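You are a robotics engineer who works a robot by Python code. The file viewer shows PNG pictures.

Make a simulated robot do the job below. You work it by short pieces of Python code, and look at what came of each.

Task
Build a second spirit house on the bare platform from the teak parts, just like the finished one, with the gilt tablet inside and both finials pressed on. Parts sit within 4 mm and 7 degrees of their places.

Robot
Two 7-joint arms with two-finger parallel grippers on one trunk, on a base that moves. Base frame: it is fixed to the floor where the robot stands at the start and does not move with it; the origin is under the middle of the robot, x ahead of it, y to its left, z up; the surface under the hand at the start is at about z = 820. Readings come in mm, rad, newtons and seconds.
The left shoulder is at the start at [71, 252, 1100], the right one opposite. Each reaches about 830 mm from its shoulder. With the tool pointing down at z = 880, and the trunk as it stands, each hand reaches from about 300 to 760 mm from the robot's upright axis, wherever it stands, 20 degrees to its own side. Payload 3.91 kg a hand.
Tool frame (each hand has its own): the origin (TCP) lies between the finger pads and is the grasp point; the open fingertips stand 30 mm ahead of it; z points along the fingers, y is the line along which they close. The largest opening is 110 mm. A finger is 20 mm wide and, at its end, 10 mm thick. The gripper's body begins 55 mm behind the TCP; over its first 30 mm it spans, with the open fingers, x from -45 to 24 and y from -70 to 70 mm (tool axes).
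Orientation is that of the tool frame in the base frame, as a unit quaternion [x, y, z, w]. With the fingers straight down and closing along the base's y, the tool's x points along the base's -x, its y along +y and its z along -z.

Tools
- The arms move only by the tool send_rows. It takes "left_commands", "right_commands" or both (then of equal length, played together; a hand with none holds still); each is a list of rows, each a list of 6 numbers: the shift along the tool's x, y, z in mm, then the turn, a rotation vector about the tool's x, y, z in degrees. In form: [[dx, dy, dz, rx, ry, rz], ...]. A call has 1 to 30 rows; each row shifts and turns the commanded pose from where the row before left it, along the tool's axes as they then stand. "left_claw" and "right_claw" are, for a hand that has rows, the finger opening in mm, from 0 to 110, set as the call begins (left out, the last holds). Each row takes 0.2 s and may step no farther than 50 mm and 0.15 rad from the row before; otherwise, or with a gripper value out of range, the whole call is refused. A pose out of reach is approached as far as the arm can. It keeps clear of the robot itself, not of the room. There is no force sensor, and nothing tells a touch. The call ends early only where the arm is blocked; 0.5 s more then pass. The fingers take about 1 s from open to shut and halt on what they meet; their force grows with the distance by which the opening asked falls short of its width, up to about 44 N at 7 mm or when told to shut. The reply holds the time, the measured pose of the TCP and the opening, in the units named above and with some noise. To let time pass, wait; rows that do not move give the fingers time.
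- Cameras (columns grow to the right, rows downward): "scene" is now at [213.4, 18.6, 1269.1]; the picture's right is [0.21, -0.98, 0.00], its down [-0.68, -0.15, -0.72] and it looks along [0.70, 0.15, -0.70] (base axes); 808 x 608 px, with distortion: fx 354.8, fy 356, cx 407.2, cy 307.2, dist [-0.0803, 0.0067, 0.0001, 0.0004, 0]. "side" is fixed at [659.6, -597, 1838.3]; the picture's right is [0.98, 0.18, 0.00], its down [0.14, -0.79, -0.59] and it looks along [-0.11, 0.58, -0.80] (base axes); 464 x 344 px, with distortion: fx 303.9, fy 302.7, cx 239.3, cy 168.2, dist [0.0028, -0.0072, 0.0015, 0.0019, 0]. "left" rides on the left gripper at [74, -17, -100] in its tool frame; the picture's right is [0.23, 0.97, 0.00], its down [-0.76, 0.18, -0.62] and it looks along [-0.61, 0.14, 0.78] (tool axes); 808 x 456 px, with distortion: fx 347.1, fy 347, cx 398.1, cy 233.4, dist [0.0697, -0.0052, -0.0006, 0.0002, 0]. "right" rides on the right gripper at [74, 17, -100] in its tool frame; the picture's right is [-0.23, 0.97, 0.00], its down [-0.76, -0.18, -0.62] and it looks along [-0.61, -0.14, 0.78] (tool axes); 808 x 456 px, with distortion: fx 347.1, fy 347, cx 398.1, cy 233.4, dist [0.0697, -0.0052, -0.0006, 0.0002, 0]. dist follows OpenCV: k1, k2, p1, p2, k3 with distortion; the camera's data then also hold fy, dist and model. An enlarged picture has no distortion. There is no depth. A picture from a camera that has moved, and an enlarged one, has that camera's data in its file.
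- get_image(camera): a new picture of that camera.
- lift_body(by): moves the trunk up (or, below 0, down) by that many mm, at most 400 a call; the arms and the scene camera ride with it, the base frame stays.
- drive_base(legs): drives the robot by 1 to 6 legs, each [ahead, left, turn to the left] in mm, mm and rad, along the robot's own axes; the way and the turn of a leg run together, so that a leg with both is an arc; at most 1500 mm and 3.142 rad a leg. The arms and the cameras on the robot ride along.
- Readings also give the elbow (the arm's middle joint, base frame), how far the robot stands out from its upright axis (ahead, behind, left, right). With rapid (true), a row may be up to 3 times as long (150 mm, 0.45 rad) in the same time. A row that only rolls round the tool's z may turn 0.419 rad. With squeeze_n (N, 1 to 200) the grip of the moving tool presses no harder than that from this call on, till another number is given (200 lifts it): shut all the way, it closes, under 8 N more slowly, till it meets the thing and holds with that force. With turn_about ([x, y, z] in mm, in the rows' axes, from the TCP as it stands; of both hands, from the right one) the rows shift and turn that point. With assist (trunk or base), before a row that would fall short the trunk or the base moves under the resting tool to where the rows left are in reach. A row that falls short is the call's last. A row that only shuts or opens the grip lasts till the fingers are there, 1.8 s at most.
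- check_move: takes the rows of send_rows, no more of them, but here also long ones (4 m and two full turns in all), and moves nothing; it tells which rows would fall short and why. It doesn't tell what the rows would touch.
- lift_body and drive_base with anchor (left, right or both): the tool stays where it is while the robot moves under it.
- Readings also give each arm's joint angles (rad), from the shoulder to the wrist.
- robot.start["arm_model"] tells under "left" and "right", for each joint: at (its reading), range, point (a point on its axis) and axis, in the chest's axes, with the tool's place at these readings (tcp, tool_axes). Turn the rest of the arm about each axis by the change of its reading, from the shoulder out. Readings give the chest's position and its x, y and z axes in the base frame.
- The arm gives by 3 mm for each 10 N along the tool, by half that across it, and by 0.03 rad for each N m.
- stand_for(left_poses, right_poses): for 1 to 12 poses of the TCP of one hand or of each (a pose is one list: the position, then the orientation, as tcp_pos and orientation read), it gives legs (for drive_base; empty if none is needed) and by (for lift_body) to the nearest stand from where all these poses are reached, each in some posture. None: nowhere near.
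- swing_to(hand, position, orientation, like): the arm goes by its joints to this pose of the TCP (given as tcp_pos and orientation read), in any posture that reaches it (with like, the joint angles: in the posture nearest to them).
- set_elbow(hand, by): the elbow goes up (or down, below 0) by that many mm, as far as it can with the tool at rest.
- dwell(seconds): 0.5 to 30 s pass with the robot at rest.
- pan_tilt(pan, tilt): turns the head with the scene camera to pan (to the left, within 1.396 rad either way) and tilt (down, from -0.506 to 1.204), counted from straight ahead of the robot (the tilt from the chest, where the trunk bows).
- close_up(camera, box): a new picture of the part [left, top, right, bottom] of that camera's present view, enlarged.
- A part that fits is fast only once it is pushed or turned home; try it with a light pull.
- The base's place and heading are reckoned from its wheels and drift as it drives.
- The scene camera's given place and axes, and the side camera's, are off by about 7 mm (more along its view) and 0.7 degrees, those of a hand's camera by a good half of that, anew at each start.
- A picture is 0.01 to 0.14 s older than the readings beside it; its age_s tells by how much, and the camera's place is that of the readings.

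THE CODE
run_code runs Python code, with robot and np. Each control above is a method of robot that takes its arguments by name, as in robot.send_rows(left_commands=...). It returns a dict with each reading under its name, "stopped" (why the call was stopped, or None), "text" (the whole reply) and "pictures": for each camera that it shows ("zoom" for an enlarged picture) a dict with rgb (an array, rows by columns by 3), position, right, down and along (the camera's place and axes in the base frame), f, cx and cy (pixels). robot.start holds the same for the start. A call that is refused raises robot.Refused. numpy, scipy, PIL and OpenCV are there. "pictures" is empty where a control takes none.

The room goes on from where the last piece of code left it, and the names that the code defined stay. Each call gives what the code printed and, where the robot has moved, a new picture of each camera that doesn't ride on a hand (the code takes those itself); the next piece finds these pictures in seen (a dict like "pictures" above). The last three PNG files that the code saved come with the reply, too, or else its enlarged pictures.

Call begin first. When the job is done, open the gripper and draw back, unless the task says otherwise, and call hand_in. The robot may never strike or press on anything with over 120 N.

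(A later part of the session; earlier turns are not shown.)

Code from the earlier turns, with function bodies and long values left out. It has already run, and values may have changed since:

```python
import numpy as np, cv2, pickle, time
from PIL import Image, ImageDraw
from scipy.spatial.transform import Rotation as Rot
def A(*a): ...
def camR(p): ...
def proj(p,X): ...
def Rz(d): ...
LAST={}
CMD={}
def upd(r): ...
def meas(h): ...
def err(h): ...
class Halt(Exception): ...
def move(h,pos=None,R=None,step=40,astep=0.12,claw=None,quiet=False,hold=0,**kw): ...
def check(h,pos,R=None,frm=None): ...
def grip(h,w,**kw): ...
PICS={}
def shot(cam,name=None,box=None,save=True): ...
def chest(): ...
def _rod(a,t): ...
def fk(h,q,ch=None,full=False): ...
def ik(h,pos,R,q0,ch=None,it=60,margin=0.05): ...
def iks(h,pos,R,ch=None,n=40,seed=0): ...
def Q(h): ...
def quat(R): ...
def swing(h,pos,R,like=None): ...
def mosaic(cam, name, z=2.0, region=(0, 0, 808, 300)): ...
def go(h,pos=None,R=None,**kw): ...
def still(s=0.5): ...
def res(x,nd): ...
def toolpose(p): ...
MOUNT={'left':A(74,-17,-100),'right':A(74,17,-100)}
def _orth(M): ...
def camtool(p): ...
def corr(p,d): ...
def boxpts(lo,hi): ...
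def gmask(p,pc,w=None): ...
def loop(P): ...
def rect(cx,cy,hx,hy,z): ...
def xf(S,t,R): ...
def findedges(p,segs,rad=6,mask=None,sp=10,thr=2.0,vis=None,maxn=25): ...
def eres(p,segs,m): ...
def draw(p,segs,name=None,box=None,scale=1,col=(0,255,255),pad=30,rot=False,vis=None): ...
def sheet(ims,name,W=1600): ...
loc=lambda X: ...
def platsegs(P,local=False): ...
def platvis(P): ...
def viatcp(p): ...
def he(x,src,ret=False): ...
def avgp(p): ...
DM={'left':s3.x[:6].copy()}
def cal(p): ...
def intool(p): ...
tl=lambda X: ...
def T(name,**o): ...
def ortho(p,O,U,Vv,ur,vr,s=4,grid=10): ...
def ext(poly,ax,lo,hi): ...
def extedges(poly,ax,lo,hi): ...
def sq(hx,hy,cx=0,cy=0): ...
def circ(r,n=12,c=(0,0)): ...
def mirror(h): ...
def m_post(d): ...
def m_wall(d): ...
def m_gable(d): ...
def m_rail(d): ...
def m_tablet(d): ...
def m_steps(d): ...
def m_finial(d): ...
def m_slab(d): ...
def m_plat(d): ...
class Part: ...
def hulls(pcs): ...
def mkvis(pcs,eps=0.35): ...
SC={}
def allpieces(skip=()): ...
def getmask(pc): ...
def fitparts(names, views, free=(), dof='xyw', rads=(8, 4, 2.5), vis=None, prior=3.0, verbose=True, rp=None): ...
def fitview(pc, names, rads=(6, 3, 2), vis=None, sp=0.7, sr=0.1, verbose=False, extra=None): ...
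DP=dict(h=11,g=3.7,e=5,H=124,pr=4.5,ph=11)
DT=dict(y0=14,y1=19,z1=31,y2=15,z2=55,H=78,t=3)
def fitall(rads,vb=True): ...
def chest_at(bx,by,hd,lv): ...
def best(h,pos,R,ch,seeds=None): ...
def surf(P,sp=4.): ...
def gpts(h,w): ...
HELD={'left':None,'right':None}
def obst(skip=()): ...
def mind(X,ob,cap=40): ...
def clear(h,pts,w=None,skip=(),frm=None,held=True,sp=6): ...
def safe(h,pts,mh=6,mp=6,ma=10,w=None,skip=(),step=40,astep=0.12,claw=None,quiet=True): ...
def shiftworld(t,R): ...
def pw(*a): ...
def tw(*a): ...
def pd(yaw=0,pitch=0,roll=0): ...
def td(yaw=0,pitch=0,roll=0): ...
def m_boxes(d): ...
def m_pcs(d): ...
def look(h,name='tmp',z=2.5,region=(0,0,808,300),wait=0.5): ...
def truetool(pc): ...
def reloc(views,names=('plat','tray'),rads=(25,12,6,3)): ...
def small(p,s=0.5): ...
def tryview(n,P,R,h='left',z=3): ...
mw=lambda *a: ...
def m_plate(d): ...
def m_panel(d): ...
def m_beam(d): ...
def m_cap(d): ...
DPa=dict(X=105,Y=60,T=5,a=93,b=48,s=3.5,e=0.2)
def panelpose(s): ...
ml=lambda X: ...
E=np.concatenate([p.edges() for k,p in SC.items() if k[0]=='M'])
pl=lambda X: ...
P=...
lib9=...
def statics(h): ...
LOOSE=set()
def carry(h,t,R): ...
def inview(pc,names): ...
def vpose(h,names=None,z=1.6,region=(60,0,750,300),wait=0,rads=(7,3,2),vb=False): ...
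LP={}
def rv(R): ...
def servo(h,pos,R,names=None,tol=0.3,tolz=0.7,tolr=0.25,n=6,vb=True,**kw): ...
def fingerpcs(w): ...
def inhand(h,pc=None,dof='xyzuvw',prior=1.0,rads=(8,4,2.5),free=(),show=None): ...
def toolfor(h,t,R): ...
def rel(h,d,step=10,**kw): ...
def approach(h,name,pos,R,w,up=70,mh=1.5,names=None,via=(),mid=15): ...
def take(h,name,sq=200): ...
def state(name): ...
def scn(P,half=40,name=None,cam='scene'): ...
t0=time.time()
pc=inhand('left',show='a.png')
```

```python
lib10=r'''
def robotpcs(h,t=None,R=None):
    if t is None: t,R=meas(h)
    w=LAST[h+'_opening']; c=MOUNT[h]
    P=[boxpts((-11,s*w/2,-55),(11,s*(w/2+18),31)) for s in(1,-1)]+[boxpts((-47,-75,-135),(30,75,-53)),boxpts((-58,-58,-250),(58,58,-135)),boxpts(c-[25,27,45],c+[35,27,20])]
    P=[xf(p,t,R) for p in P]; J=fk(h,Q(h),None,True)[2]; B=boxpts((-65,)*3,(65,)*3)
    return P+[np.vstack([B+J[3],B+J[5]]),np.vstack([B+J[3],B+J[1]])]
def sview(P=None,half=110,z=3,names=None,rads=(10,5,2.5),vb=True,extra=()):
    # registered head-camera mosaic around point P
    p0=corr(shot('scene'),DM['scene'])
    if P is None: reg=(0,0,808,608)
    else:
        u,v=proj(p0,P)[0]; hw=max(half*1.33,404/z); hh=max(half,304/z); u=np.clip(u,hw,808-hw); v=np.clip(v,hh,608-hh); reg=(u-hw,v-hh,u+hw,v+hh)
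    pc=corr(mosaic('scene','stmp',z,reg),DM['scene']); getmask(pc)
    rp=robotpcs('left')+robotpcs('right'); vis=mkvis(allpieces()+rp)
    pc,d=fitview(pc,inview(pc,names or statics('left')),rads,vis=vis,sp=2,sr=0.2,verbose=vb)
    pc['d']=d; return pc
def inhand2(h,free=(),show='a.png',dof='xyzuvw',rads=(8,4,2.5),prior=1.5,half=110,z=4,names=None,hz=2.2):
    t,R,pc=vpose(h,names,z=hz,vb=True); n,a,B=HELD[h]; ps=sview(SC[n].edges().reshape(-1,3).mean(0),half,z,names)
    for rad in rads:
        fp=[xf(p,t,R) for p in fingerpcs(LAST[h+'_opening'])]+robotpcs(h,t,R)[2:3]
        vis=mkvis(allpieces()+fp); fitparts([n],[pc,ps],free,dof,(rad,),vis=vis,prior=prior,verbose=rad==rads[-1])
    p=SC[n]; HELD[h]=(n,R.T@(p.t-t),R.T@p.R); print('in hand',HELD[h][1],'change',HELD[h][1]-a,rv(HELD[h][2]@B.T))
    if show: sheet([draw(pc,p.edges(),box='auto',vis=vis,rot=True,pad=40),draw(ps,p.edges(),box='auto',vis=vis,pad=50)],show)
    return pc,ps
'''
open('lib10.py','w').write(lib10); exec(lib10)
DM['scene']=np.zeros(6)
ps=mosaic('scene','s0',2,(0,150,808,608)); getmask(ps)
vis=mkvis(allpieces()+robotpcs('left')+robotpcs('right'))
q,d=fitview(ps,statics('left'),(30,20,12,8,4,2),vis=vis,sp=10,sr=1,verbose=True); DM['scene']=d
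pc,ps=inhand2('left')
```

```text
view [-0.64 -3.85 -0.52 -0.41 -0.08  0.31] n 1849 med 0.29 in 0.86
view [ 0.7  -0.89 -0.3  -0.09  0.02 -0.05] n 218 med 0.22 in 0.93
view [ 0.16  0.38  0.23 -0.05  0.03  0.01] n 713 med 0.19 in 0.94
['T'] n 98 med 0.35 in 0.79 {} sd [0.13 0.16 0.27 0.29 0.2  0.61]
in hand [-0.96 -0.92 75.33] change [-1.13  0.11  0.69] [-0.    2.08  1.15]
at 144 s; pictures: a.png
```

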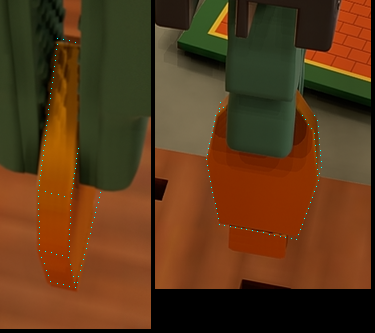

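```python
lib11=r'''
def square(h):
    # the pads are flat: remove any turn about the tool's z
    n,t,B=HELD[h]; Bn=np.round(B); e=rv(B@Bn.T); HELD[h]=(n,t,Rot.from_rotvec(np.radians([e[0],e[1],0])).as_matrix()@Bn)
def hover(h,t,R,dz,tol=0.3,ax=A(0,0,1),**kw):
    P,Rt=toolfor(h,t+ax*dz,R); tt,Rr,pc=vpose(h,kw.get('names')); move(h,CMD[h][0]+(P-tt),Rot.from_matrix(Rt@Rr.T).as_matrix()@CMD[h][1],step=10,quiet=True)
    return servo(h,P,Rt,tol=tol,**kw)
def insert(h,t,R,steps,maxlag=2.5,names=None,gain=0.0,ax=A(0,0,1),**kw):
    # steps: heights over the seat to command; stops where the part lags behind
    n=HELD[h][0]; tt,Rr,pc=vpose(h,names,**kw); zc=(SC[n].t-t)@ax
    for z in steps:
        e=SC[n].t-t; lat=e-ax*(e@ax); rel(h,ax*(z-zc)-gain*lat,step=4); zc=z
        tt,Rr,pc=vpose(h,names,**kw); e=SC[n].t-t; lag=e@ax-z
        print('  z %.1f'%z,'off',e@SC['plat'].R,'lag %.1f'%lag,'tilt',rv(SC[n].R@R.T)@SC['plat'].R)
        if lag>maxlag: return False
    return True
def release(h,w,up=70,t=None,R=None):
    n=HELD[h][0]; grip(h,w); HELD[h]=None
    if t is not None: SC[n].t,SC[n].R=np.array(t),np.array(R)
    ax=-CMD[h][1][:,2]; rel(h,ax*up,step=15)
def seat(name,views,dof='xyzuvw',rads=(8,4,2.5)):
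    vis=mkvis(allpieces()+robotpcs('left')+robotpcs('right')); fitparts([name] if isinstance(name,str) else name,views,[],dof,rads,vis=vis,prior=1.5)
    for n in([name] if isinstance(name,str) else name): print(n,*state(n))
'''
open('lib11.py','w').write(lib11); exec(lib11)
square('left'); pc,ps=inhand2('left',dof='xyzuv',show=None)
TG=(pw(20,0,0),SC['plat'].R.copy())
safe('left',[toolfor('left',TG[0]+[0,0,40],TG[1])]); hover('left',*TG,22,tol=0.6); t,R,pc=hover('left',*TG,14.5,tol=0.25)
z=scn(TG[0]+[0,0,10],25); b=shot('left',box=[330,90,470,170])
sheet([z['rgb'],b['rgb'][::-1,::-1]],'a.png',1700)
```

```text
view [ 0.71 -0.9  -0.3  -0.09  0.02 -0.05] n 218 med 0.23 in 0.95
view [ 0.09  0.47  0.25 -0.06  0.02  0.  ] n 693 med 0.18 in 0.94
['T'] n 103 med 0.40 in 0.76 {} sd [0.13 0.19 0.31 0.33 0.2 ]
in hand [-0.85 -0.64 75.62] change [0.11 0.28 0.29] [ 0.16 -0.   -0.  ]
servo 4 left over [ 0.5  -0.18 -0.06] [-0.19  0.   -0.22]
servo 6 left over [ 0.48  0.34 -0.09] [-0.43  0.24 -0.3 ]
at 152 s; pictures: scene, side, a.png
```

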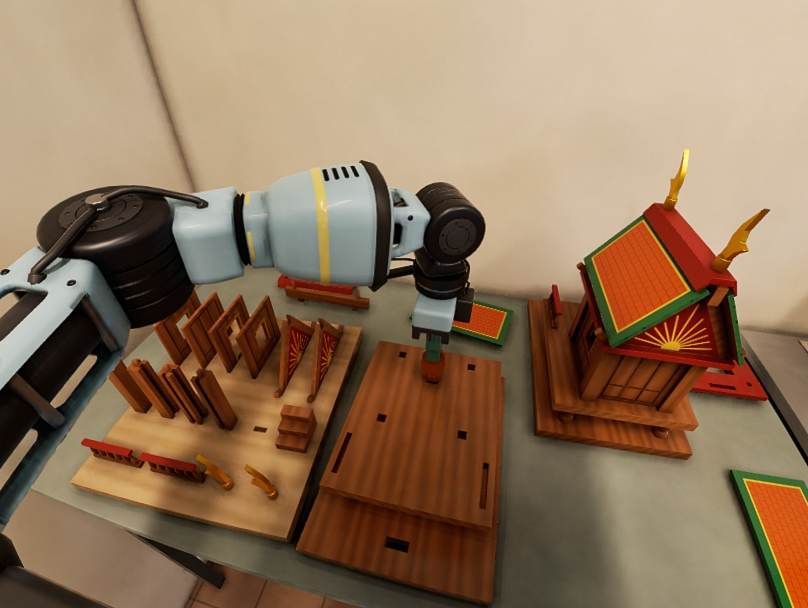

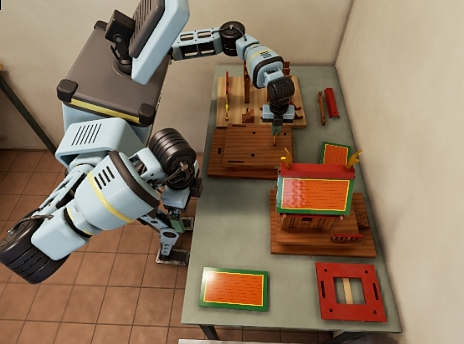

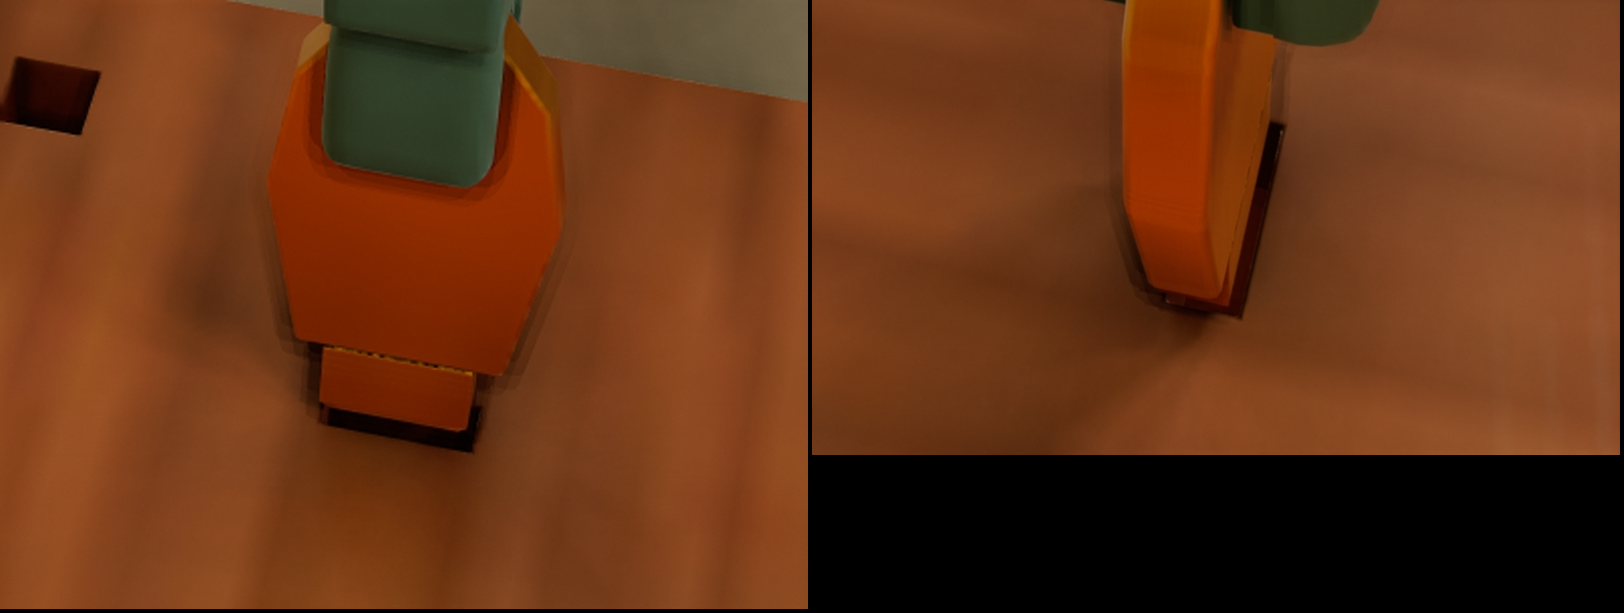

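```python
lib12=r'''
def servo(h,pos,R,names=None,tol=0.3,tolz=0.8,tolr=0.45,n=7,vb=True,ref=None,**kw):
    if ref is None: ref=HELD[h][1] if HELD[h] else A(0,0,20)
    for i in range(n+1):
        t,Rt,pc=vpose(h,names,**kw); e=(pos+R@ref)-(t+Rt@ref); er=rv(R@Rt.T); okr=np.abs(er).max()<tolr
        if (np.abs(e[:2]).max()<tol and abs(e[2])<tolz and okr) or i==n: break
        if np.abs(e).max()>9: print('servo error too large',e); raise Halt('servo')
        g=1 if i<1 else 0.75; Rn=CMD[h][1] if (okr and i>0) else Rot.from_rotvec(np.radians(g*er)).as_matrix()@CMD[h][1]
        move(h,CMD[h][0]+g*e+CMD[h][1]@ref-Rn@ref,Rn,quiet=True)
    if vb: print('servo',i,'left over',e,er)
    return t,Rt,pc
'''
open('lib12.py','w').write(lib12); exec(lib12)
ok=insert('left',*TG,[11,8,4,1,-1.5]); print(ok)
z=scn(TG[0]+[0,0,10],25,'a.png')
```

```text
z 11.0 off [-0.69 -0.58 11.31] lag 0.3 tilt [ 0.48 -0.22  0.31]
  z 8.0 off [-0.62 -0.24  7.89] lag -0.1 tilt [ 0.43 -0.04  0.31]
  z 4.0 off [-0.52 -0.26  4.47] lag 0.5 tilt [0.43 0.01 0.3 ]
  z 1.0 off [-0.5  -0.24  1.81] lag 0.8 tilt [0.46 0.03 0.3 ]
  z -1.5 off [-0.57 -0.27  0.23] lag 1.7 tilt [ 0.42 -0.24  0.37]
True
at 154 s; pictures: scene, side, a.png
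```

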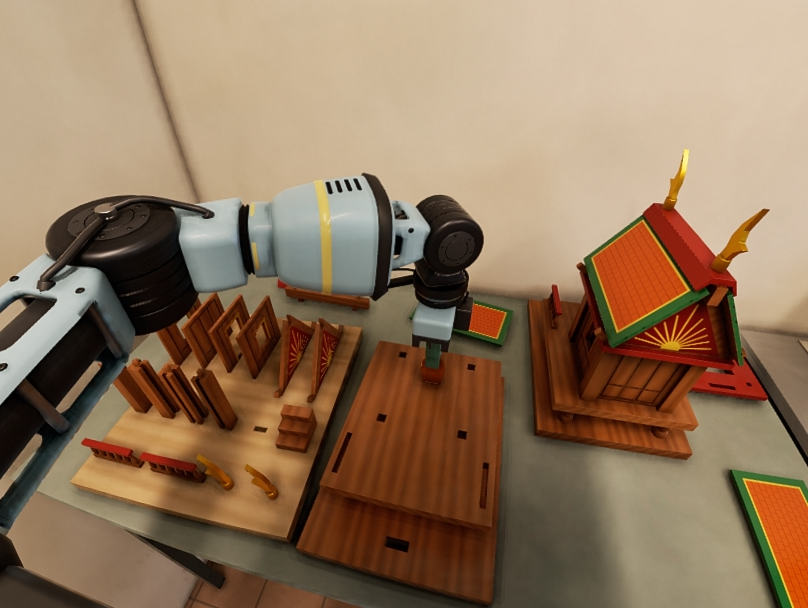

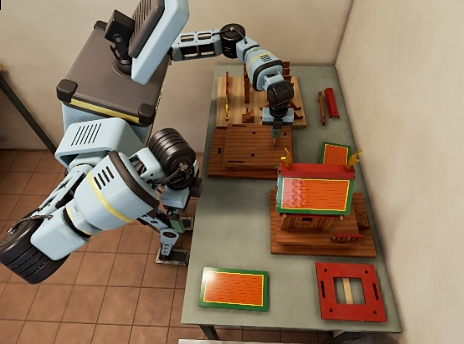

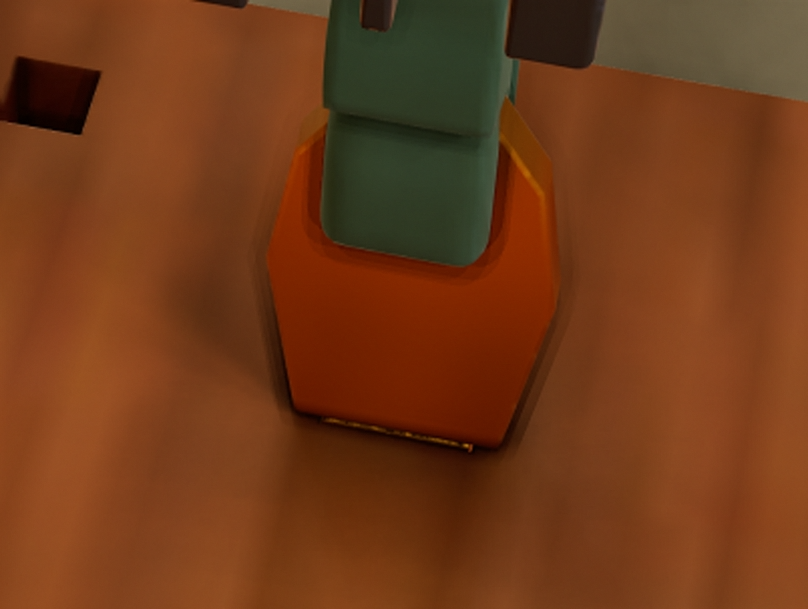

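```python
rel('left',(0,0,-3)); vpose('left'); print(state('T'))
rel('left',(0,0,3.5)); release('left',24,90,*TG)
t,R,pc=vpose('left',z=2.2); ps=sview(TG[0]); seat('T',[pc,ps],'xyzuv')
t,R,pc=approach('left','P1',tw(145,162,112),td(0),36,up=70,via=[(pw(0,60,240),pd(-45)),(tw(145,162,260),td(0))])
take('left','P1'); rel('left',(0,0,25),step=6); print(err('left')); rel('left',(0,0,150),step=25)
safe('left',[(pw(-20,60,260),pd()),(pw(65,-60,260),pd()),(pw(65,-60,175),pd())])
pc,ps=inhand2('left',half=90)
z=scn(SC['P1'].t,25,'b.png')
```

```text
(array([19.41, -0.28,  0.22]), array([ 0.4 , -0.29,  0.39]))
left opening 23.9 err [ 1.16 -1.23 -0.24] [0.02 0.02 0.31] left joints allow a turn about the tool's z of: [2.443, -3.491]
view [ 0.14  0.52  0.12 -0.05  0.03 -0.  ] n 720 med 0.20 in 0.92
['T'] n 67 med 0.35 in 0.85 {} sd [0.91 0.27 0.92 0.32 0.76]
T [20.13 -0.2  -0.47] [-0.51  0.06 -0.  ]
way in {'hand': (7.1, 'P1'), 'held': (99, None), 'arm': (42, None)}
servo 0 left over [ 0.29  0.24 -0.44] [-0.03 -0.39 -0.08]
opening 21.4 grip [ -0.66   0.15 112.65] [127.3  127.05   0.45]
(array([ 0.76, -1.25,  0.73]), array([0.22, 0.15, 0.39]))
view [ 0.57  0.01 -0.07 -0.   -0.02  0.01] n 497 med 0.40 in 0.82
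view [-0.15  0.61  0.32 -0.06  0.01  0.01] n 427 med 0.22 in 0.94
['P1'] n 404 med 0.30 in 0.92 {} sd [0.08 0.05 0.2  0.03 0.05 0.19]
in hand [ -0.88   0.25 112.83] change [-0.22  0.09  0.18] [-0.13  0.23  0.45]
at 173 s; pictures: scene, side, a.png, b.png
```

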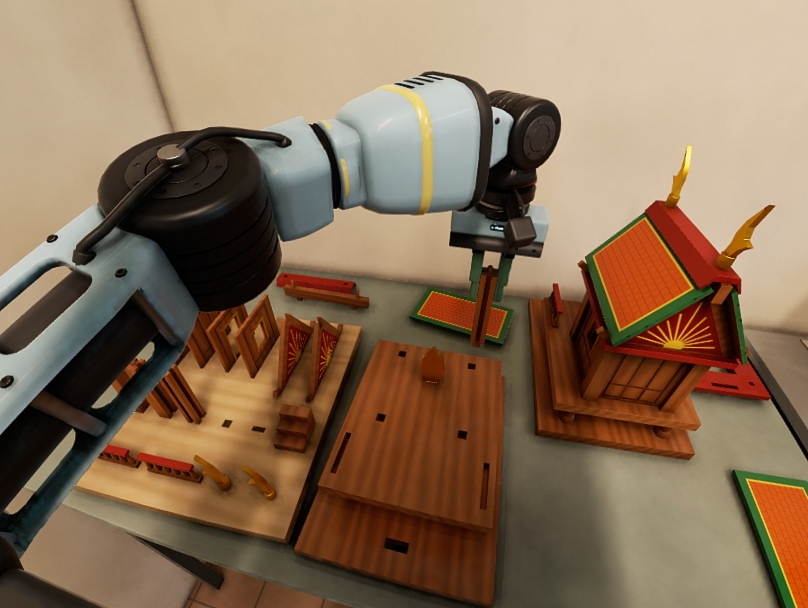

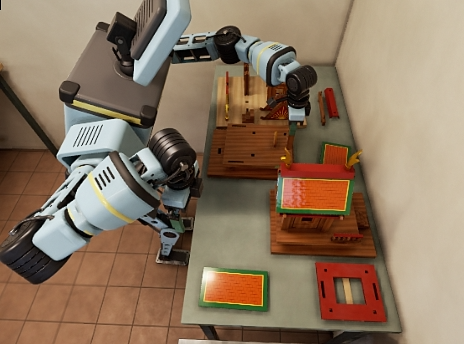

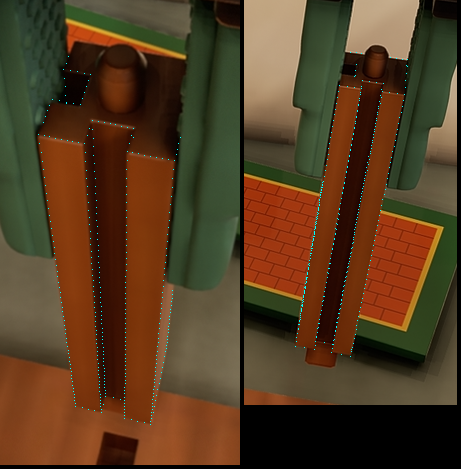

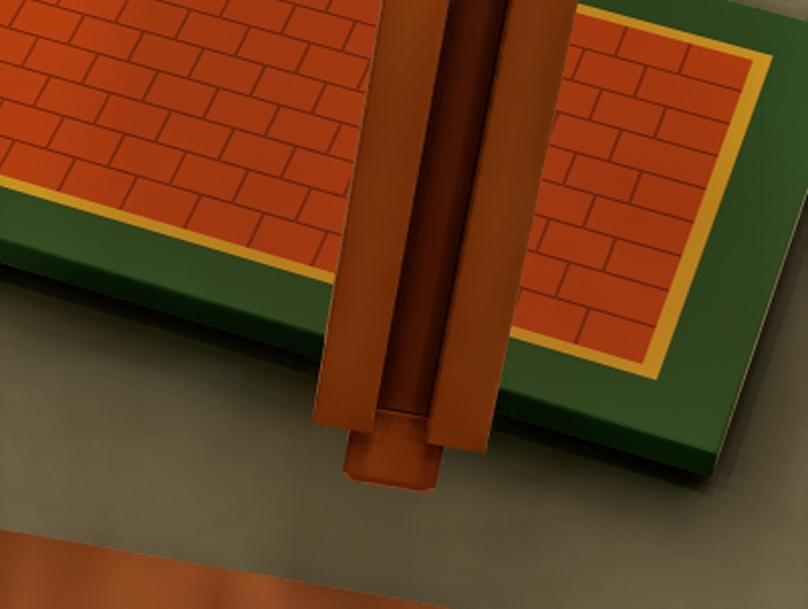

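```python
DP.update(ten=16,tw=6); DT.update(ten=13,tw=3,tl=10)
RPl=SC['plat'].R.copy()
TG=(pw(65,-60,0),RPl@Rz(90))
hover('left',*TG,30,tol=0.7); hover('left',*TG,19,tol=0.3)
ok=insert('left',*TG,[15,12,8,3,-1,-3.5],maxlag=2.5); print(ok)
z=scn(TG[0]+[0,0,10],25,'a.png')
```

```text
servo 0 left over [ 0.56 -0.17  0.38] [-0.15  0.12 -0.07]
servo 6 left over [ 0.24  0.15 -0.02] [ 0.09 -0.05 -0.12]
  z 15.0 off [ 0.66  0.08 14.04] lag -1.0 tilt [-0.08  0.08  0.12]
  z 12.0 off [ 0.07 -0.2  10.83] lag -1.2 tilt [-0.08  0.01  0.11]
  z 8.0 off [ 0.2  -0.22  6.81] lag -1.2 tilt [-0.13  0.01  0.1 ]
  z 3.0 off [ 0.1  -0.34  2.39] lag -0.6 tilt [ 0.09 -0.08  0.07]
  z -1.0 off [-0.02 -0.3  -0.25] lag 0.7 tilt [ 0.06 -0.11  0.1 ]
  z -3.5 off [ 0.04 -0.34 -0.22] lag 3.3 tilt [ 0.11 -0.35  0.13]
False
at 182 s; pictures: scene, side, a.png
```

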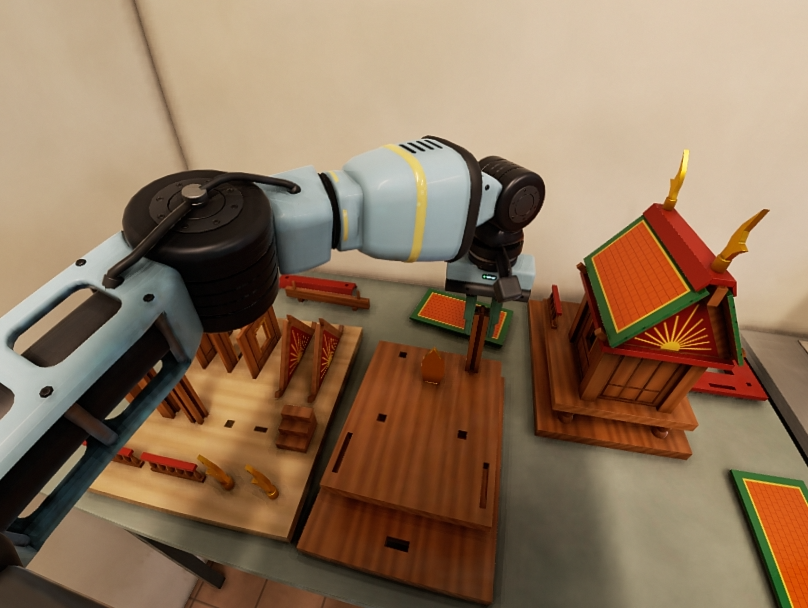

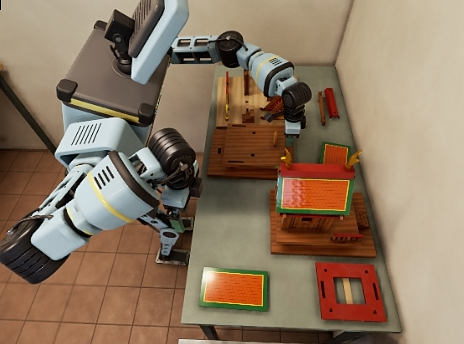

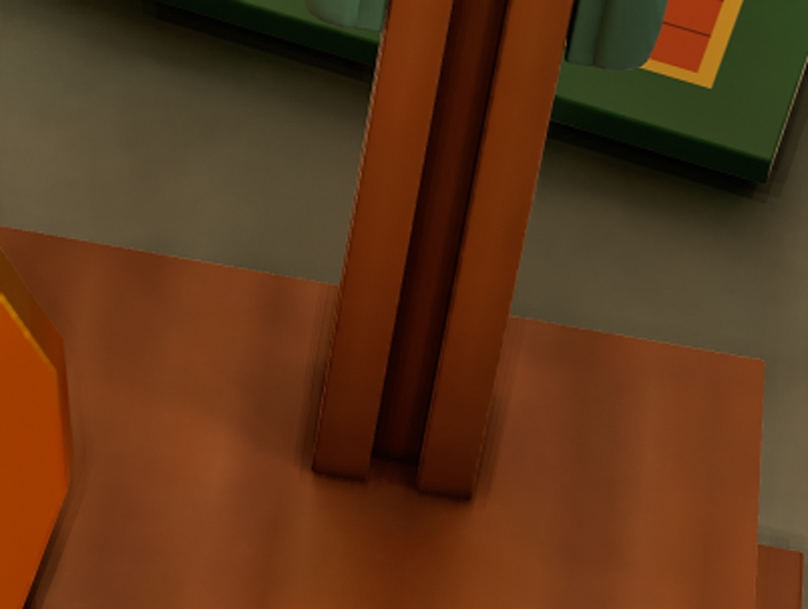

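```python
def finish(h,TG,w,up=70,back=3):
    rel(h,(0,0,back)); release(h,w,up,*TG)
finish('left',TG,36,75)
def post(n,ty,x,y,r):
    p=CMD['left'][0]; zt=pw(0,0,290)[2]
    approach('left',n,tw(145,ty,112),td(0),36,up=70,via=[(A(p[0],p[1],pw(0,0,215)[2]),pd()),(tw(145,ty,265),td(0))])
    take('left',n); rel('left',(0,0,25),step=6); e=err('left')[0]; print(e)
    if e[2]<-4: raise Halt('held back')
    rel('left',(0,0,150),step=25)
    safe('left',[(pw(x,y+110,250),pd()),(pw(x,y,250),pd()),(pw(x,y,175),pd())])
    inhand2('left',half=90,show=None)
    TG=(pw(x,y,0),SC['plat'].R@Rz(r))
    hover('left',*TG,30,tol=0.7); hover('left',*TG,19,tol=0.3)
    insert('left',*TG,[14,9,3,-1,-3.5],maxlag=2.5)
    if state(n)[0][2]>0.8: raise Halt('not seated')
    finish('left',TG,36,75)
post('P2',218,65,60,180)
```

```text
left opening 36.1 err [ 1.23 -1.6   0.25] [ 0.12 -0.14  0.22] left joints allow a turn about the tool's z of: [3.84, -2.094]
way in {'hand': (7.1, 'P2'), 'held': (99, None), 'arm': (42, None)}
servo 4 left over [0.4  0.26 0.68] [0.01 0.07 0.06]
opening 21.0 grip [ -0.17   0.53 111.79] [179.9   -0.96  -0.07]
[ 1.5  -1.53  1.08]
view [ 0.07  0.81  1.04 -0.1   0.01 -0.11] n 818 med 0.48 in 0.80
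view [-0.24 -0.25  0.94  0.02  0.    0.  ] n 573 med 0.23 in 0.95
['P2'] n 360 med 0.41 in 0.81 {} sd [0.15 0.07 0.24 0.03 0.07 0.25]
in hand [  0.63   0.39 111.35] change [ 0.8  -0.14 -0.44] [ 0.12  0.06 -0.92]
servo 1 left over [ 0.15 -0.17  0.78] [ 0.09 -0.05  0.03]
servo 7 left over [-0.46  0.28 -0.5 ] [ 0.05 -0.07 -0.  ]
  z 14.0 off [ 0.53 -0.44 14.77] lag 0.8 tilt [-0.    0.07 -0.01]
  z 9.0 off [0.58 0.21 9.29] lag 0.3 tilt [0.19 0.12 0.04]
  z 3.0 off [0.28 0.18 2.53] lag -0.5 tilt [ 0.38 -0.07 -0.01]
  z -1.0 off [ 0.29  0.22 -0.07] lag 0.9 tilt [ 0.18 -0.18 -0.02]
  z -3.5 off [ 0.29  0.18 -0.06] lag 3.4 tilt [ 0.19 -0.13  0.02]
left opening 36.2 err [ 0.56 -0.57  0.36] [-0.2  -0.13 -0.03] left joints allow a turn about the tool's z of: [3.665, -2.269]
at 215 s; pictures: scene, side, 979_zoom.png, 980_zoom.png, 981_zoom.png
```

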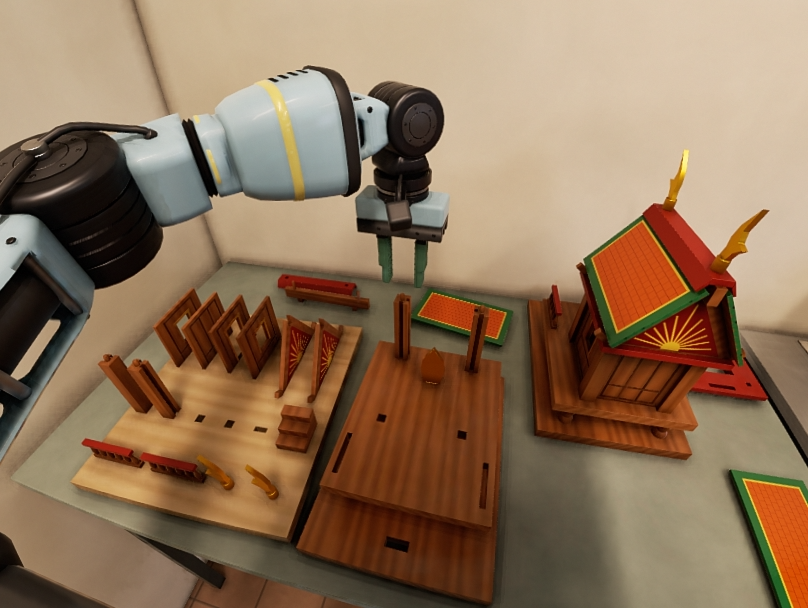

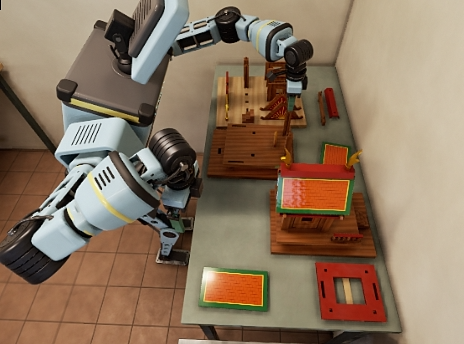

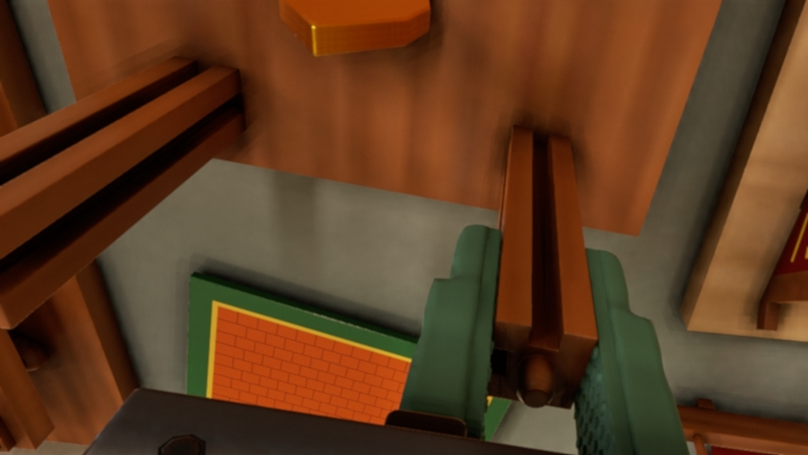

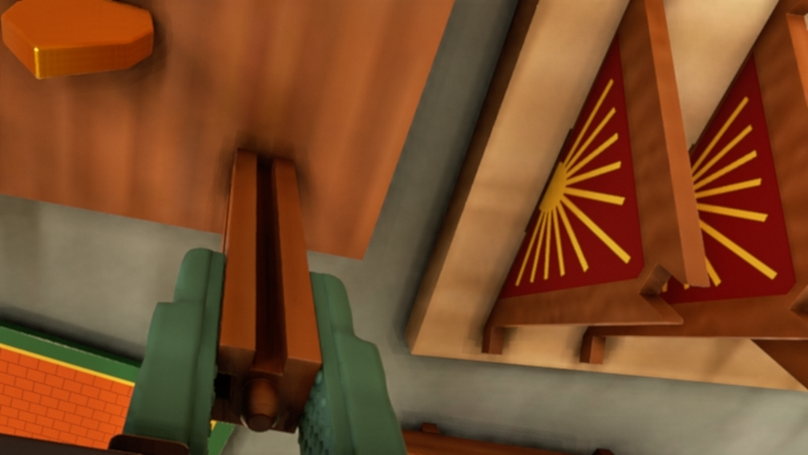

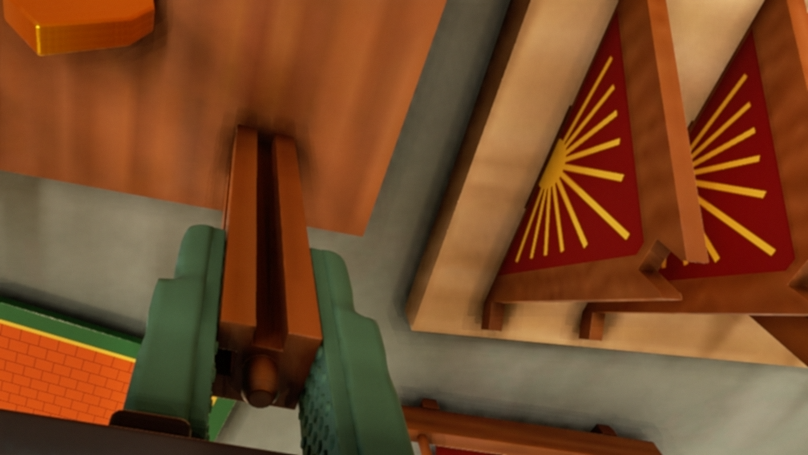

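```python
def blank(): Image.new('RGB',(8,8)).save('a.png')
blank()
post('P4',330,-65,-60,0); print(LAST['left_elbow'])
post('P3',274,-65,60,-90)
safe('left',[(pw(-70,0,235),pd(0,-5))]); t,R,pc=vpose('left',z=2.5,vb=True); ps=sview(pw(0,0,60),half=130)
seat(['P1','P2','P3','P4'],[pc,ps],'xyuvw')
for n in('P1','P2','P3','P4'): print(n,pl(SC[n].t+SC[n].R@A(0,0,125)))
```

```text
way in {'hand': (7.1, 'P4'), 'held': (99, None), 'arm': (42, None)}
servo 4 left over [ 0.36 -0.16 -0.54] [ 0.16  0.34 -0.35]
opening 21.4 grip [ -0.09  -0.14 113.28] [  -0.44 -179.61    0.33]
[ 1.36 -0.07  0.56]
view [-0.27  0.82  1.71 -0.03 -0.1   0.02] n 746 med 0.41 in 0.87
view [-0.21  1.47  0.55 -0.15 -0.01  0.02] n 364 med 0.22 in 0.96
['P4'] n 207 med 0.20 in 0.83 {} sd [0.13 0.05 0.35 0.04 0.07 0.17]
in hand [ -0.36   0.05 113.6 ] change [-0.27  0.19  0.31] [0.29 0.   0.74]
servo 2 left over [-0.42  0.23  0.77] [ 0.02 -0.05 -0.01]
servo 4 left over [-0.1   0.02  0.13] [ 0.02  0.02 -0.01]
  z 14.0 off [ 0.12 -0.12 14.81] lag 0.8 tilt [-0.01  0.02 -0.  ]
  z 9.0 off [ 0.25 -0.18  8.94] lag -0.1 tilt [ 0.01 -0.04 -0.02]
  z 3.0 off [0.28 0.33 3.89] lag 0.9 tilt [-0.21 -0.09 -0.02]
  z -1.0 off [-0.31 -1.11  1.27] lag 2.3 tilt [-0.16  0.05 -0.05]
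  z -3.5 off [-0.21 -0.98  0.73] lag 4.2 tilt [-0.1  -0.01 -0.04]
left opening 36.1 err [ 2.19 -0.73 -0.56] [-0.04  0.16 -0.12] left joints allow a turn about the tool's z of: [4.363, -1.571]
[433.4, 440.6, 1246.8]
way in {'hand': (7.1, 'P3'), 'held': (99, None), 'arm': (42, None)}
servo 7 left over [-0.15 -0.5  -0.12] [ 0.13 -0.12  0.07]
opening 21.4 grip [  0.66  -0.86 112.16] [-126.51  127.33    0.07]
[ 1.39 -0.81 -2.17]
view [ 0.39  0.68  0.88  0.02 -0.04 -0.01] n 1050 med 0.50 in 0.76
view [ 1.53 -0.06  0.97 -0.    0.18  0.03] n 1009 med 0.28 in 0.94
['P3'] n 230 med 0.24 in 0.93 {} sd [0.11 0.05 0.31 0.04 0.07 0.21]
in hand [ -0.26   0.07 112.41] change [-0.92  0.94  0.25] [-0.39  0.1   0.67]
servo 2 left over [ 0.39  0.04 -0.16] [ 0.36  0.15 -0.23]
servo 5 left over [-0.13 -0.29 -0.19] [-0.11 -0.01  0.25]
  z 14.0 off [-0.76 -0.17 13.72] lag -0.3 tilt [ 0.12  0.   -0.29]
  z 9.0 off [-0.06 -0.11  8.  ] lag -1.0 tilt [ 0.11 -0.04 -0.26]
  z 3.0 off [-0.03 -0.41  2.41] lag -0.6 tilt [ 0.2  -0.13 -0.29]
  z -1.0 off [-0.01 -0.4  -0.15] lag 0.8 tilt [ 0.15 -0.05 -0.27]
  z -3.5 off [-0.03 -0.41 -0.15] lag 3.4 tilt [ 0.12 -0.04 -0.26]
left opening 36.4 err [ 2.37 -0.31 -0.58] [-0.04  0.15  0.09] left joints allow a turn about the tool's z of: [4.189, -1.745]
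view [ 0.28  0.52  0.22 -0.16 -0.06  0.02] n 1347 med 0.43 in 0.85
view [-0.2   0.11  0.26 -0.03  0.01  0.03] n 1580 med 0.29 in 0.92
['P1', 'P2', 'P3', 'P4'] n 535 med 0.26 in 0.88 {} sd [0.91 0.14 0.08 0.4  0.33]
P1 [ 65.86 -60.2    0.  ] [-0.58  0.05 90.11]
P2 [64.26 61.41  0.  ] [  -0.29    0.95 -173.65]
P3 [-65.55  60.74   0.  ] [  0.47   0.13 -80.44]
P4 [-64.91 -59.47   0.  ] [ 0.11 -0.17 -0.41]
P1 [ 64.6  -60.08 124.99]
P2 [ 62.27  60.56 124.98]
P3 [-66.51  60.3  125.  ]
P4 [-65.27 -59.7  125.  ]
at 279 s; pictures: scene, side, a.png
```

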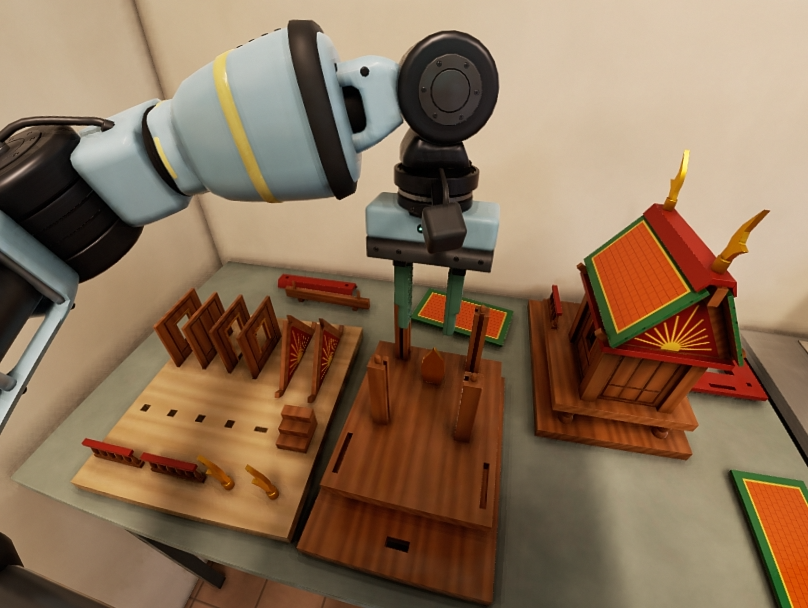

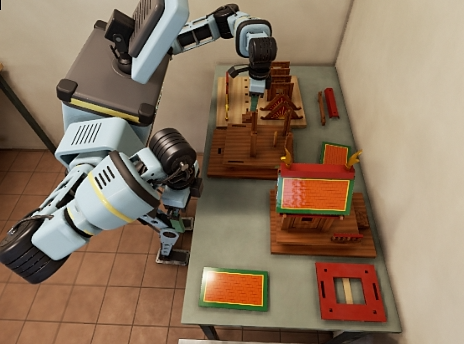

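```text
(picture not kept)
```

```python
NOM={'P1':(65,-60,90),'P2':(65,60,180),'P3':(-65,60,-90),'P4':(-65,-60,0)}
for n,(x,y,r) in NOM.items(): SC[n].t,SC[n].R=pw(x,y,0),SC['plat'].R@Rz(r)
def topviews(zs=(225,)):
    out=[]
    for P,R in((pw(-50,10,215),pd(0,-5)),(pw(50,10,215),pd(0,-25))):
        safe('left',[(P,R)],claw=110); out.append(vpose('left',['plat','tray','Mplat'],z=2.5,region=(0,0,808,300),vb=True)[2])
    return out
TV=topviews()
vis=mkvis(allpieces()); fitparts(['P1','P2','P3','P4'],TV,[],'xyzuvw',(6,3,2),vis=vis,prior=1)
for n in NOM: print(n,*state(n),pl(SC[n].t+SC[n].R@A(0,0,125)))
E=np.concatenate([SC[n].edges() for n in NOM]); sheet([draw(p,E,box='auto',vis=vis,rot=True) for p in TV],'a.png',1800)
```

```text
view [-0.05  0.3   0.42 -0.02 -0.09 -0.14] n 203 med 0.28 in 0.81
NO: left hand would fall short: row 1 (row 1: joint 6 at its end (1 is at the shoulder); short by 8.0 mm and 0.035 rad; no clear posture reaches the last pose from here; it does with the base 100.0 mm ahead and 0.0 to the left; it does with the tool turned by [0.07, -0.524, 0.0] rad about the base axes; with assist the robot looks for a place from which the rows are in reach)
Traceback (most recent call last):
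  File "code42", line 9, in <module>
    TV=topviews()
  File "code42", line 7, in topviews
    safe('left',[(P,R)],claw=110); out.append(vpose('left',['plat','tray','Mplat'],z=2.5,region=(0,0,808,300),vb=True)[2])
    ~~~~^^^^^^^^^^^^^^^^^^^^^^^^^
Halt: left hand would fall short: row 1 (row 1: joint 6 at its end (1 is at the shoulder); short by 8.0 mm and 0.035 rad; no clear posture reaches the last pose from here; it does with the base 100.0 mm ahead and 0.0 to the left; it does with the tool turned by [0.07, -0.524, 0.0] rad about the base axes; with assist the robot looks for a place from which the rows are in reach)
at 280 s; pictures: scene, side, 1343_zoom.png, 1344_zoom.png, 1345_zoom.png
```

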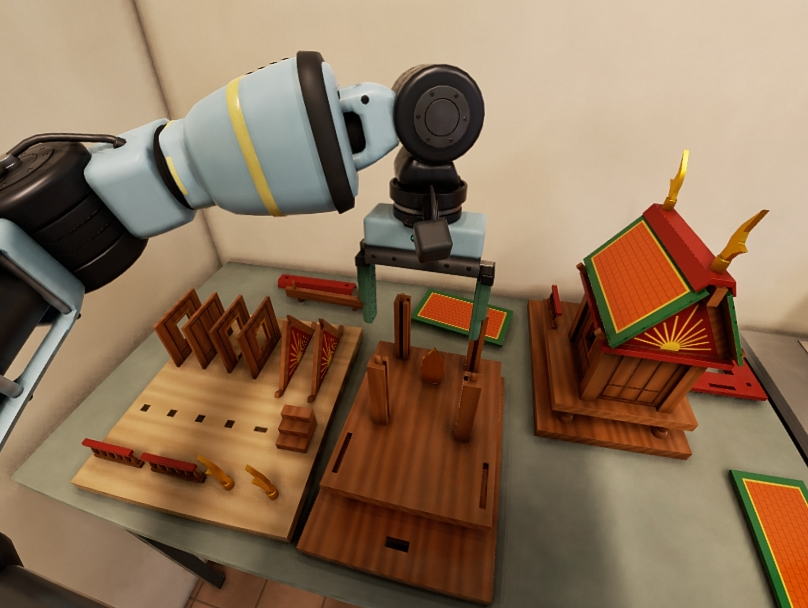

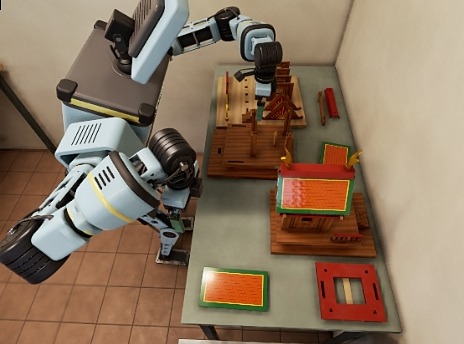

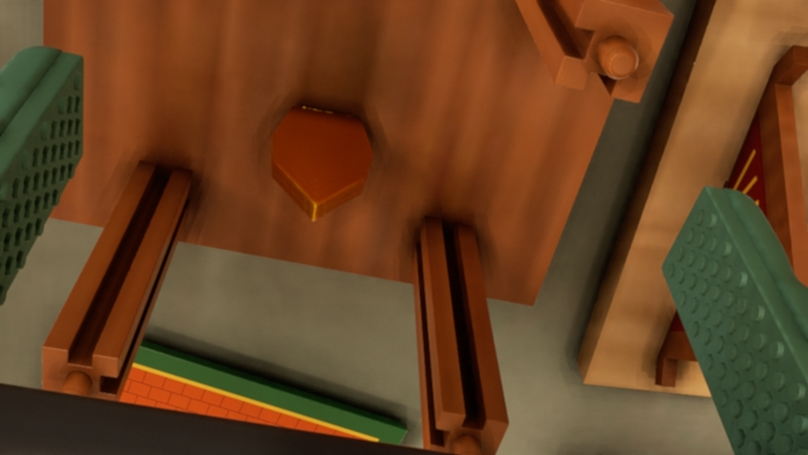

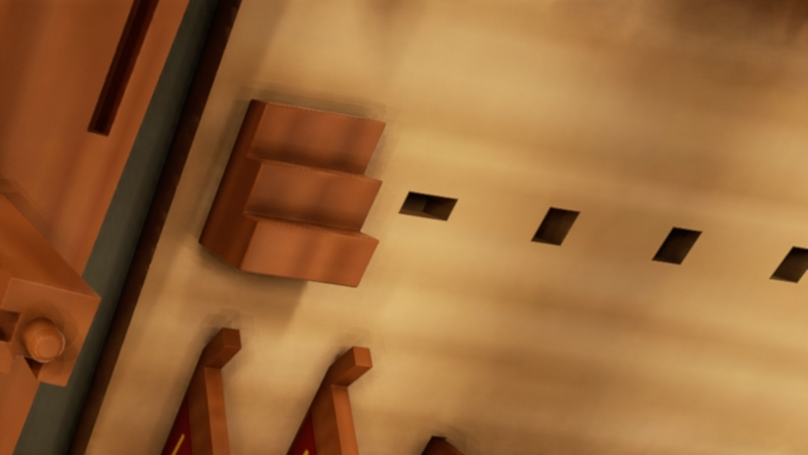

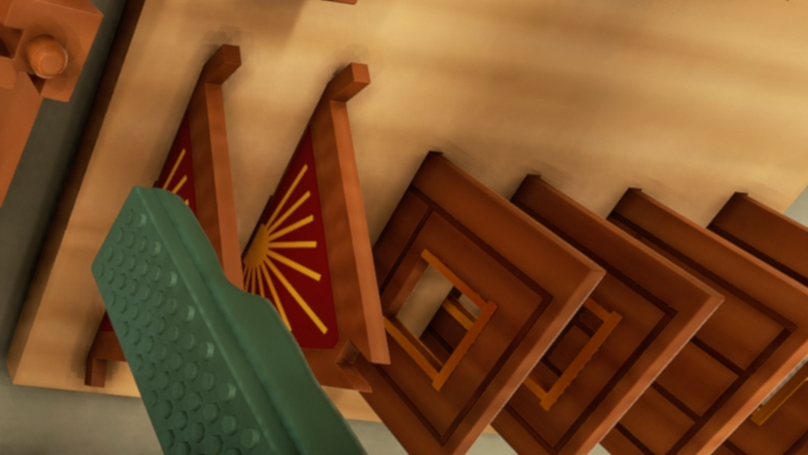

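```python
blank(); TV=[LP['left']]
for P,R in((pw(40,10,225),pd(0,0)),(pw(-80,10,235),pd(0,0))):
    safe('left',[(P,R)],claw=110); TV.append(vpose('left',['plat','tray','Mplat'],z=2.5,region=(0,0,808,300),vb=True)[2])
vis=mkvis(allpieces()); fitparts(['P1','P2','P3','P4'],TV,[],'xyzuvw',(6,3,2),vis=vis,prior=1)
for n in NOM: print(n,*state(n),pl(SC[n].t+SC[n].R@A(0,0,125)))
E=np.concatenate([SC[n].edges() for n in NOM]); sheet([draw(p,E,box='auto',vis=vis,rot=True,scale=0.8) for p in TV[1:]],'a.png',1800)
```

```text
view [-0.06  0.33  0.22 -0.05 -0.07  0.04] n 128 med 0.20 in 0.93
view [ 1.1  -0.15  0.61  0.03 -0.06  0.03] n 227 med 0.30 in 0.86
['P1', 'P2', 'P3', 'P4'] n 1806 med 0.32 in 0.89 {} sd [0.12 0.04 0.24 0.03 0.05 0.15]
P1 [ 64.76 -60.27   0.11] [-0.1  -0.07 90.26] [ 64.54 -60.43 125.1 ]
P2 [64.78 59.69  0.17] [ -0.05   0.04 178.78] [ 64.68  59.59 125.17]
P3 [-64.01  60.4    0.28] [  0.52   0.44 -90.28] [-65.14  59.46 125.28]
P4 [-64.59 -59.87   0.75] [ 0.01 -0.38  0.26] [-65.42 -59.89 125.74]
at 283 s; pictures: scene, side, a.png
```

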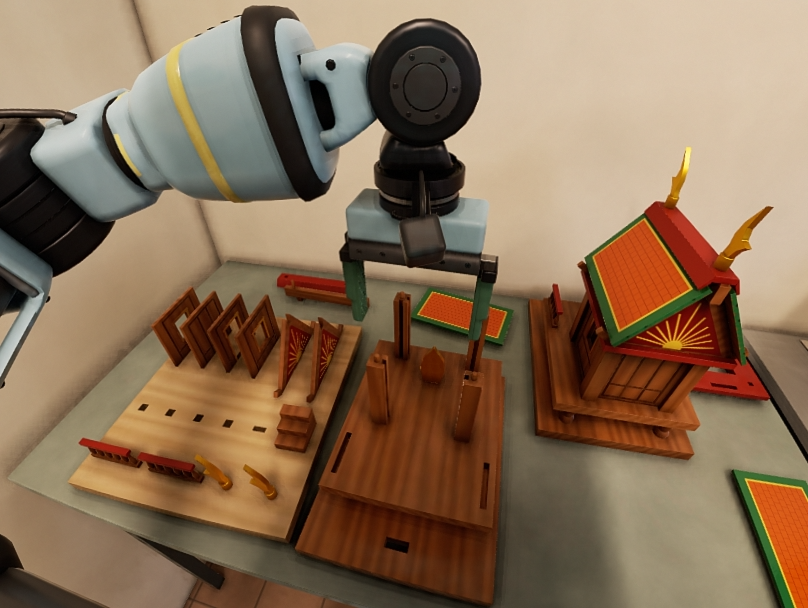

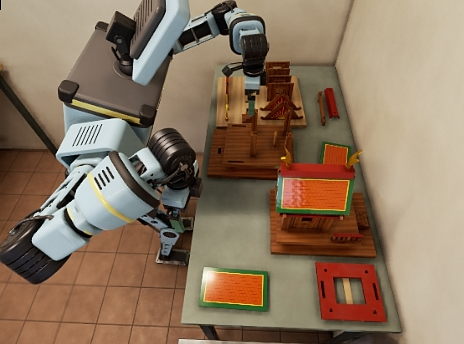

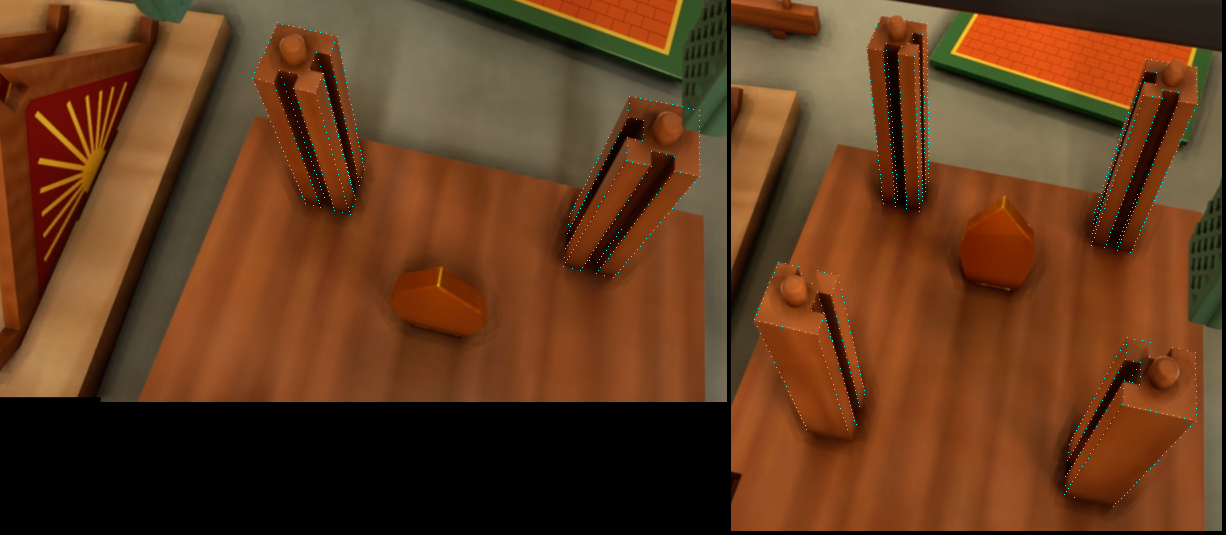

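```python
a=scn(pw(-65,-60,5),14); b=scn(pw(-65,60,5),14); sheet([b['rgb'][::2,::2],a['rgb'][::2,::2]],'a.png')
ps=sview(pw(-65,0,60),half=80,z=5,names=['plat']); vis=mkvis(allpieces()+robotpcs('left'))
fitparts(['P3','P4'],TV+[ps],[],'xyzuvw',(3,2),vis=vis,prior=1)
for n in NOM: print(n,*state(n),pl(SC[n].t+SC[n].R@A(0,0,125)))
```

```text
view [-0.87  0.75 -0.24 -0.1  -0.05  0.03] n 147 med 0.11 in 1.00
['P3', 'P4'] n 679 med 0.27 in 0.86 {} sd [0.13 0.12 0.18 0.08 0.07 0.17]
P1 [ 64.76 -60.27   0.11] [-0.1  -0.07 90.26] [ 64.54 -60.43 125.1 ]
P2 [64.78 59.69  0.17] [ -0.05   0.04 178.78] [ 64.68  59.59 125.17]
P3 [-64.61  59.88  -0.61] [  0.12   0.02 -90.09] [-64.86  59.83 124.39]
P4 [-65.3  -59.53   0.95] [ 0.14 -0.08  0.01] [-65.48 -59.85 125.95]
at 283 s; pictures: a.png
```

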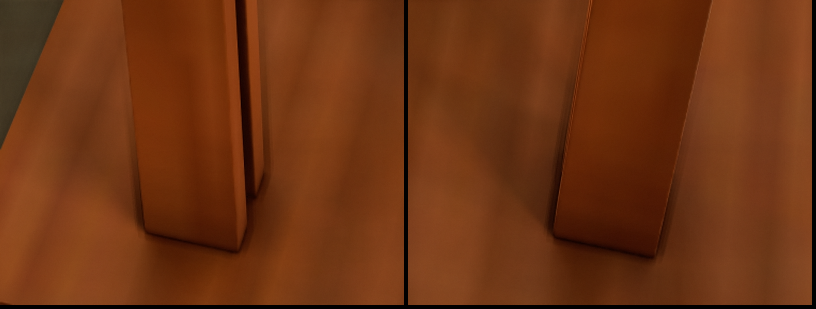

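```python
blank()
for n,(x,y,r) in NOM.items(): SC[n].t,SC[n].R=pw(x,y,0),SC['plat'].R@Rz(r)
approach('left','P4',pw(-65,-60,112),pd(0),36,up=70,names=['plat','P1','P2','tray','Mplat'],via=[(pw(-65,-60,230),pd())])
take('left','P4'); 
for dz in(-2,-2,-2,-2):
    rel('left',(0,0,dz)); vpose('left',['plat','P1','P2','tray','Mplat']); print(state('P4'))
rel('left',(0,0,8)); vpose('left',['plat','P1','P2','tray','Mplat']); print(state('P4'))
```

```text
way in {'hand': (7.2, 'P4'), 'held': (99, None), 'arm': (42, None)}
servo 2 left over [-0.16 -0.31  0.42] [ 0.    0.19 -0.22]
opening 21.3 grip [  0.36  -0.36 111.63] [   0.3  -179.78    0.04]
(array([-64.84, -60.03,  -0.09]), array([0.01, 0.02, 0.04]))
(array([-64.84, -60.04,  -0.1 ]), array([ 0.06, -0.  ,  0.04]))
(array([-64.83, -60.04,  -0.13]), array([0.06, 0.  , 0.04]))
(array([-64.83, -60.05,  -0.13]), array([ 0.07, -0.05,  0.04]))
(array([-64.87, -60.28,   0.64]), array([0.01, 0.07, 0.02]))
at 293 s; pictures: scene, side, a.png
```

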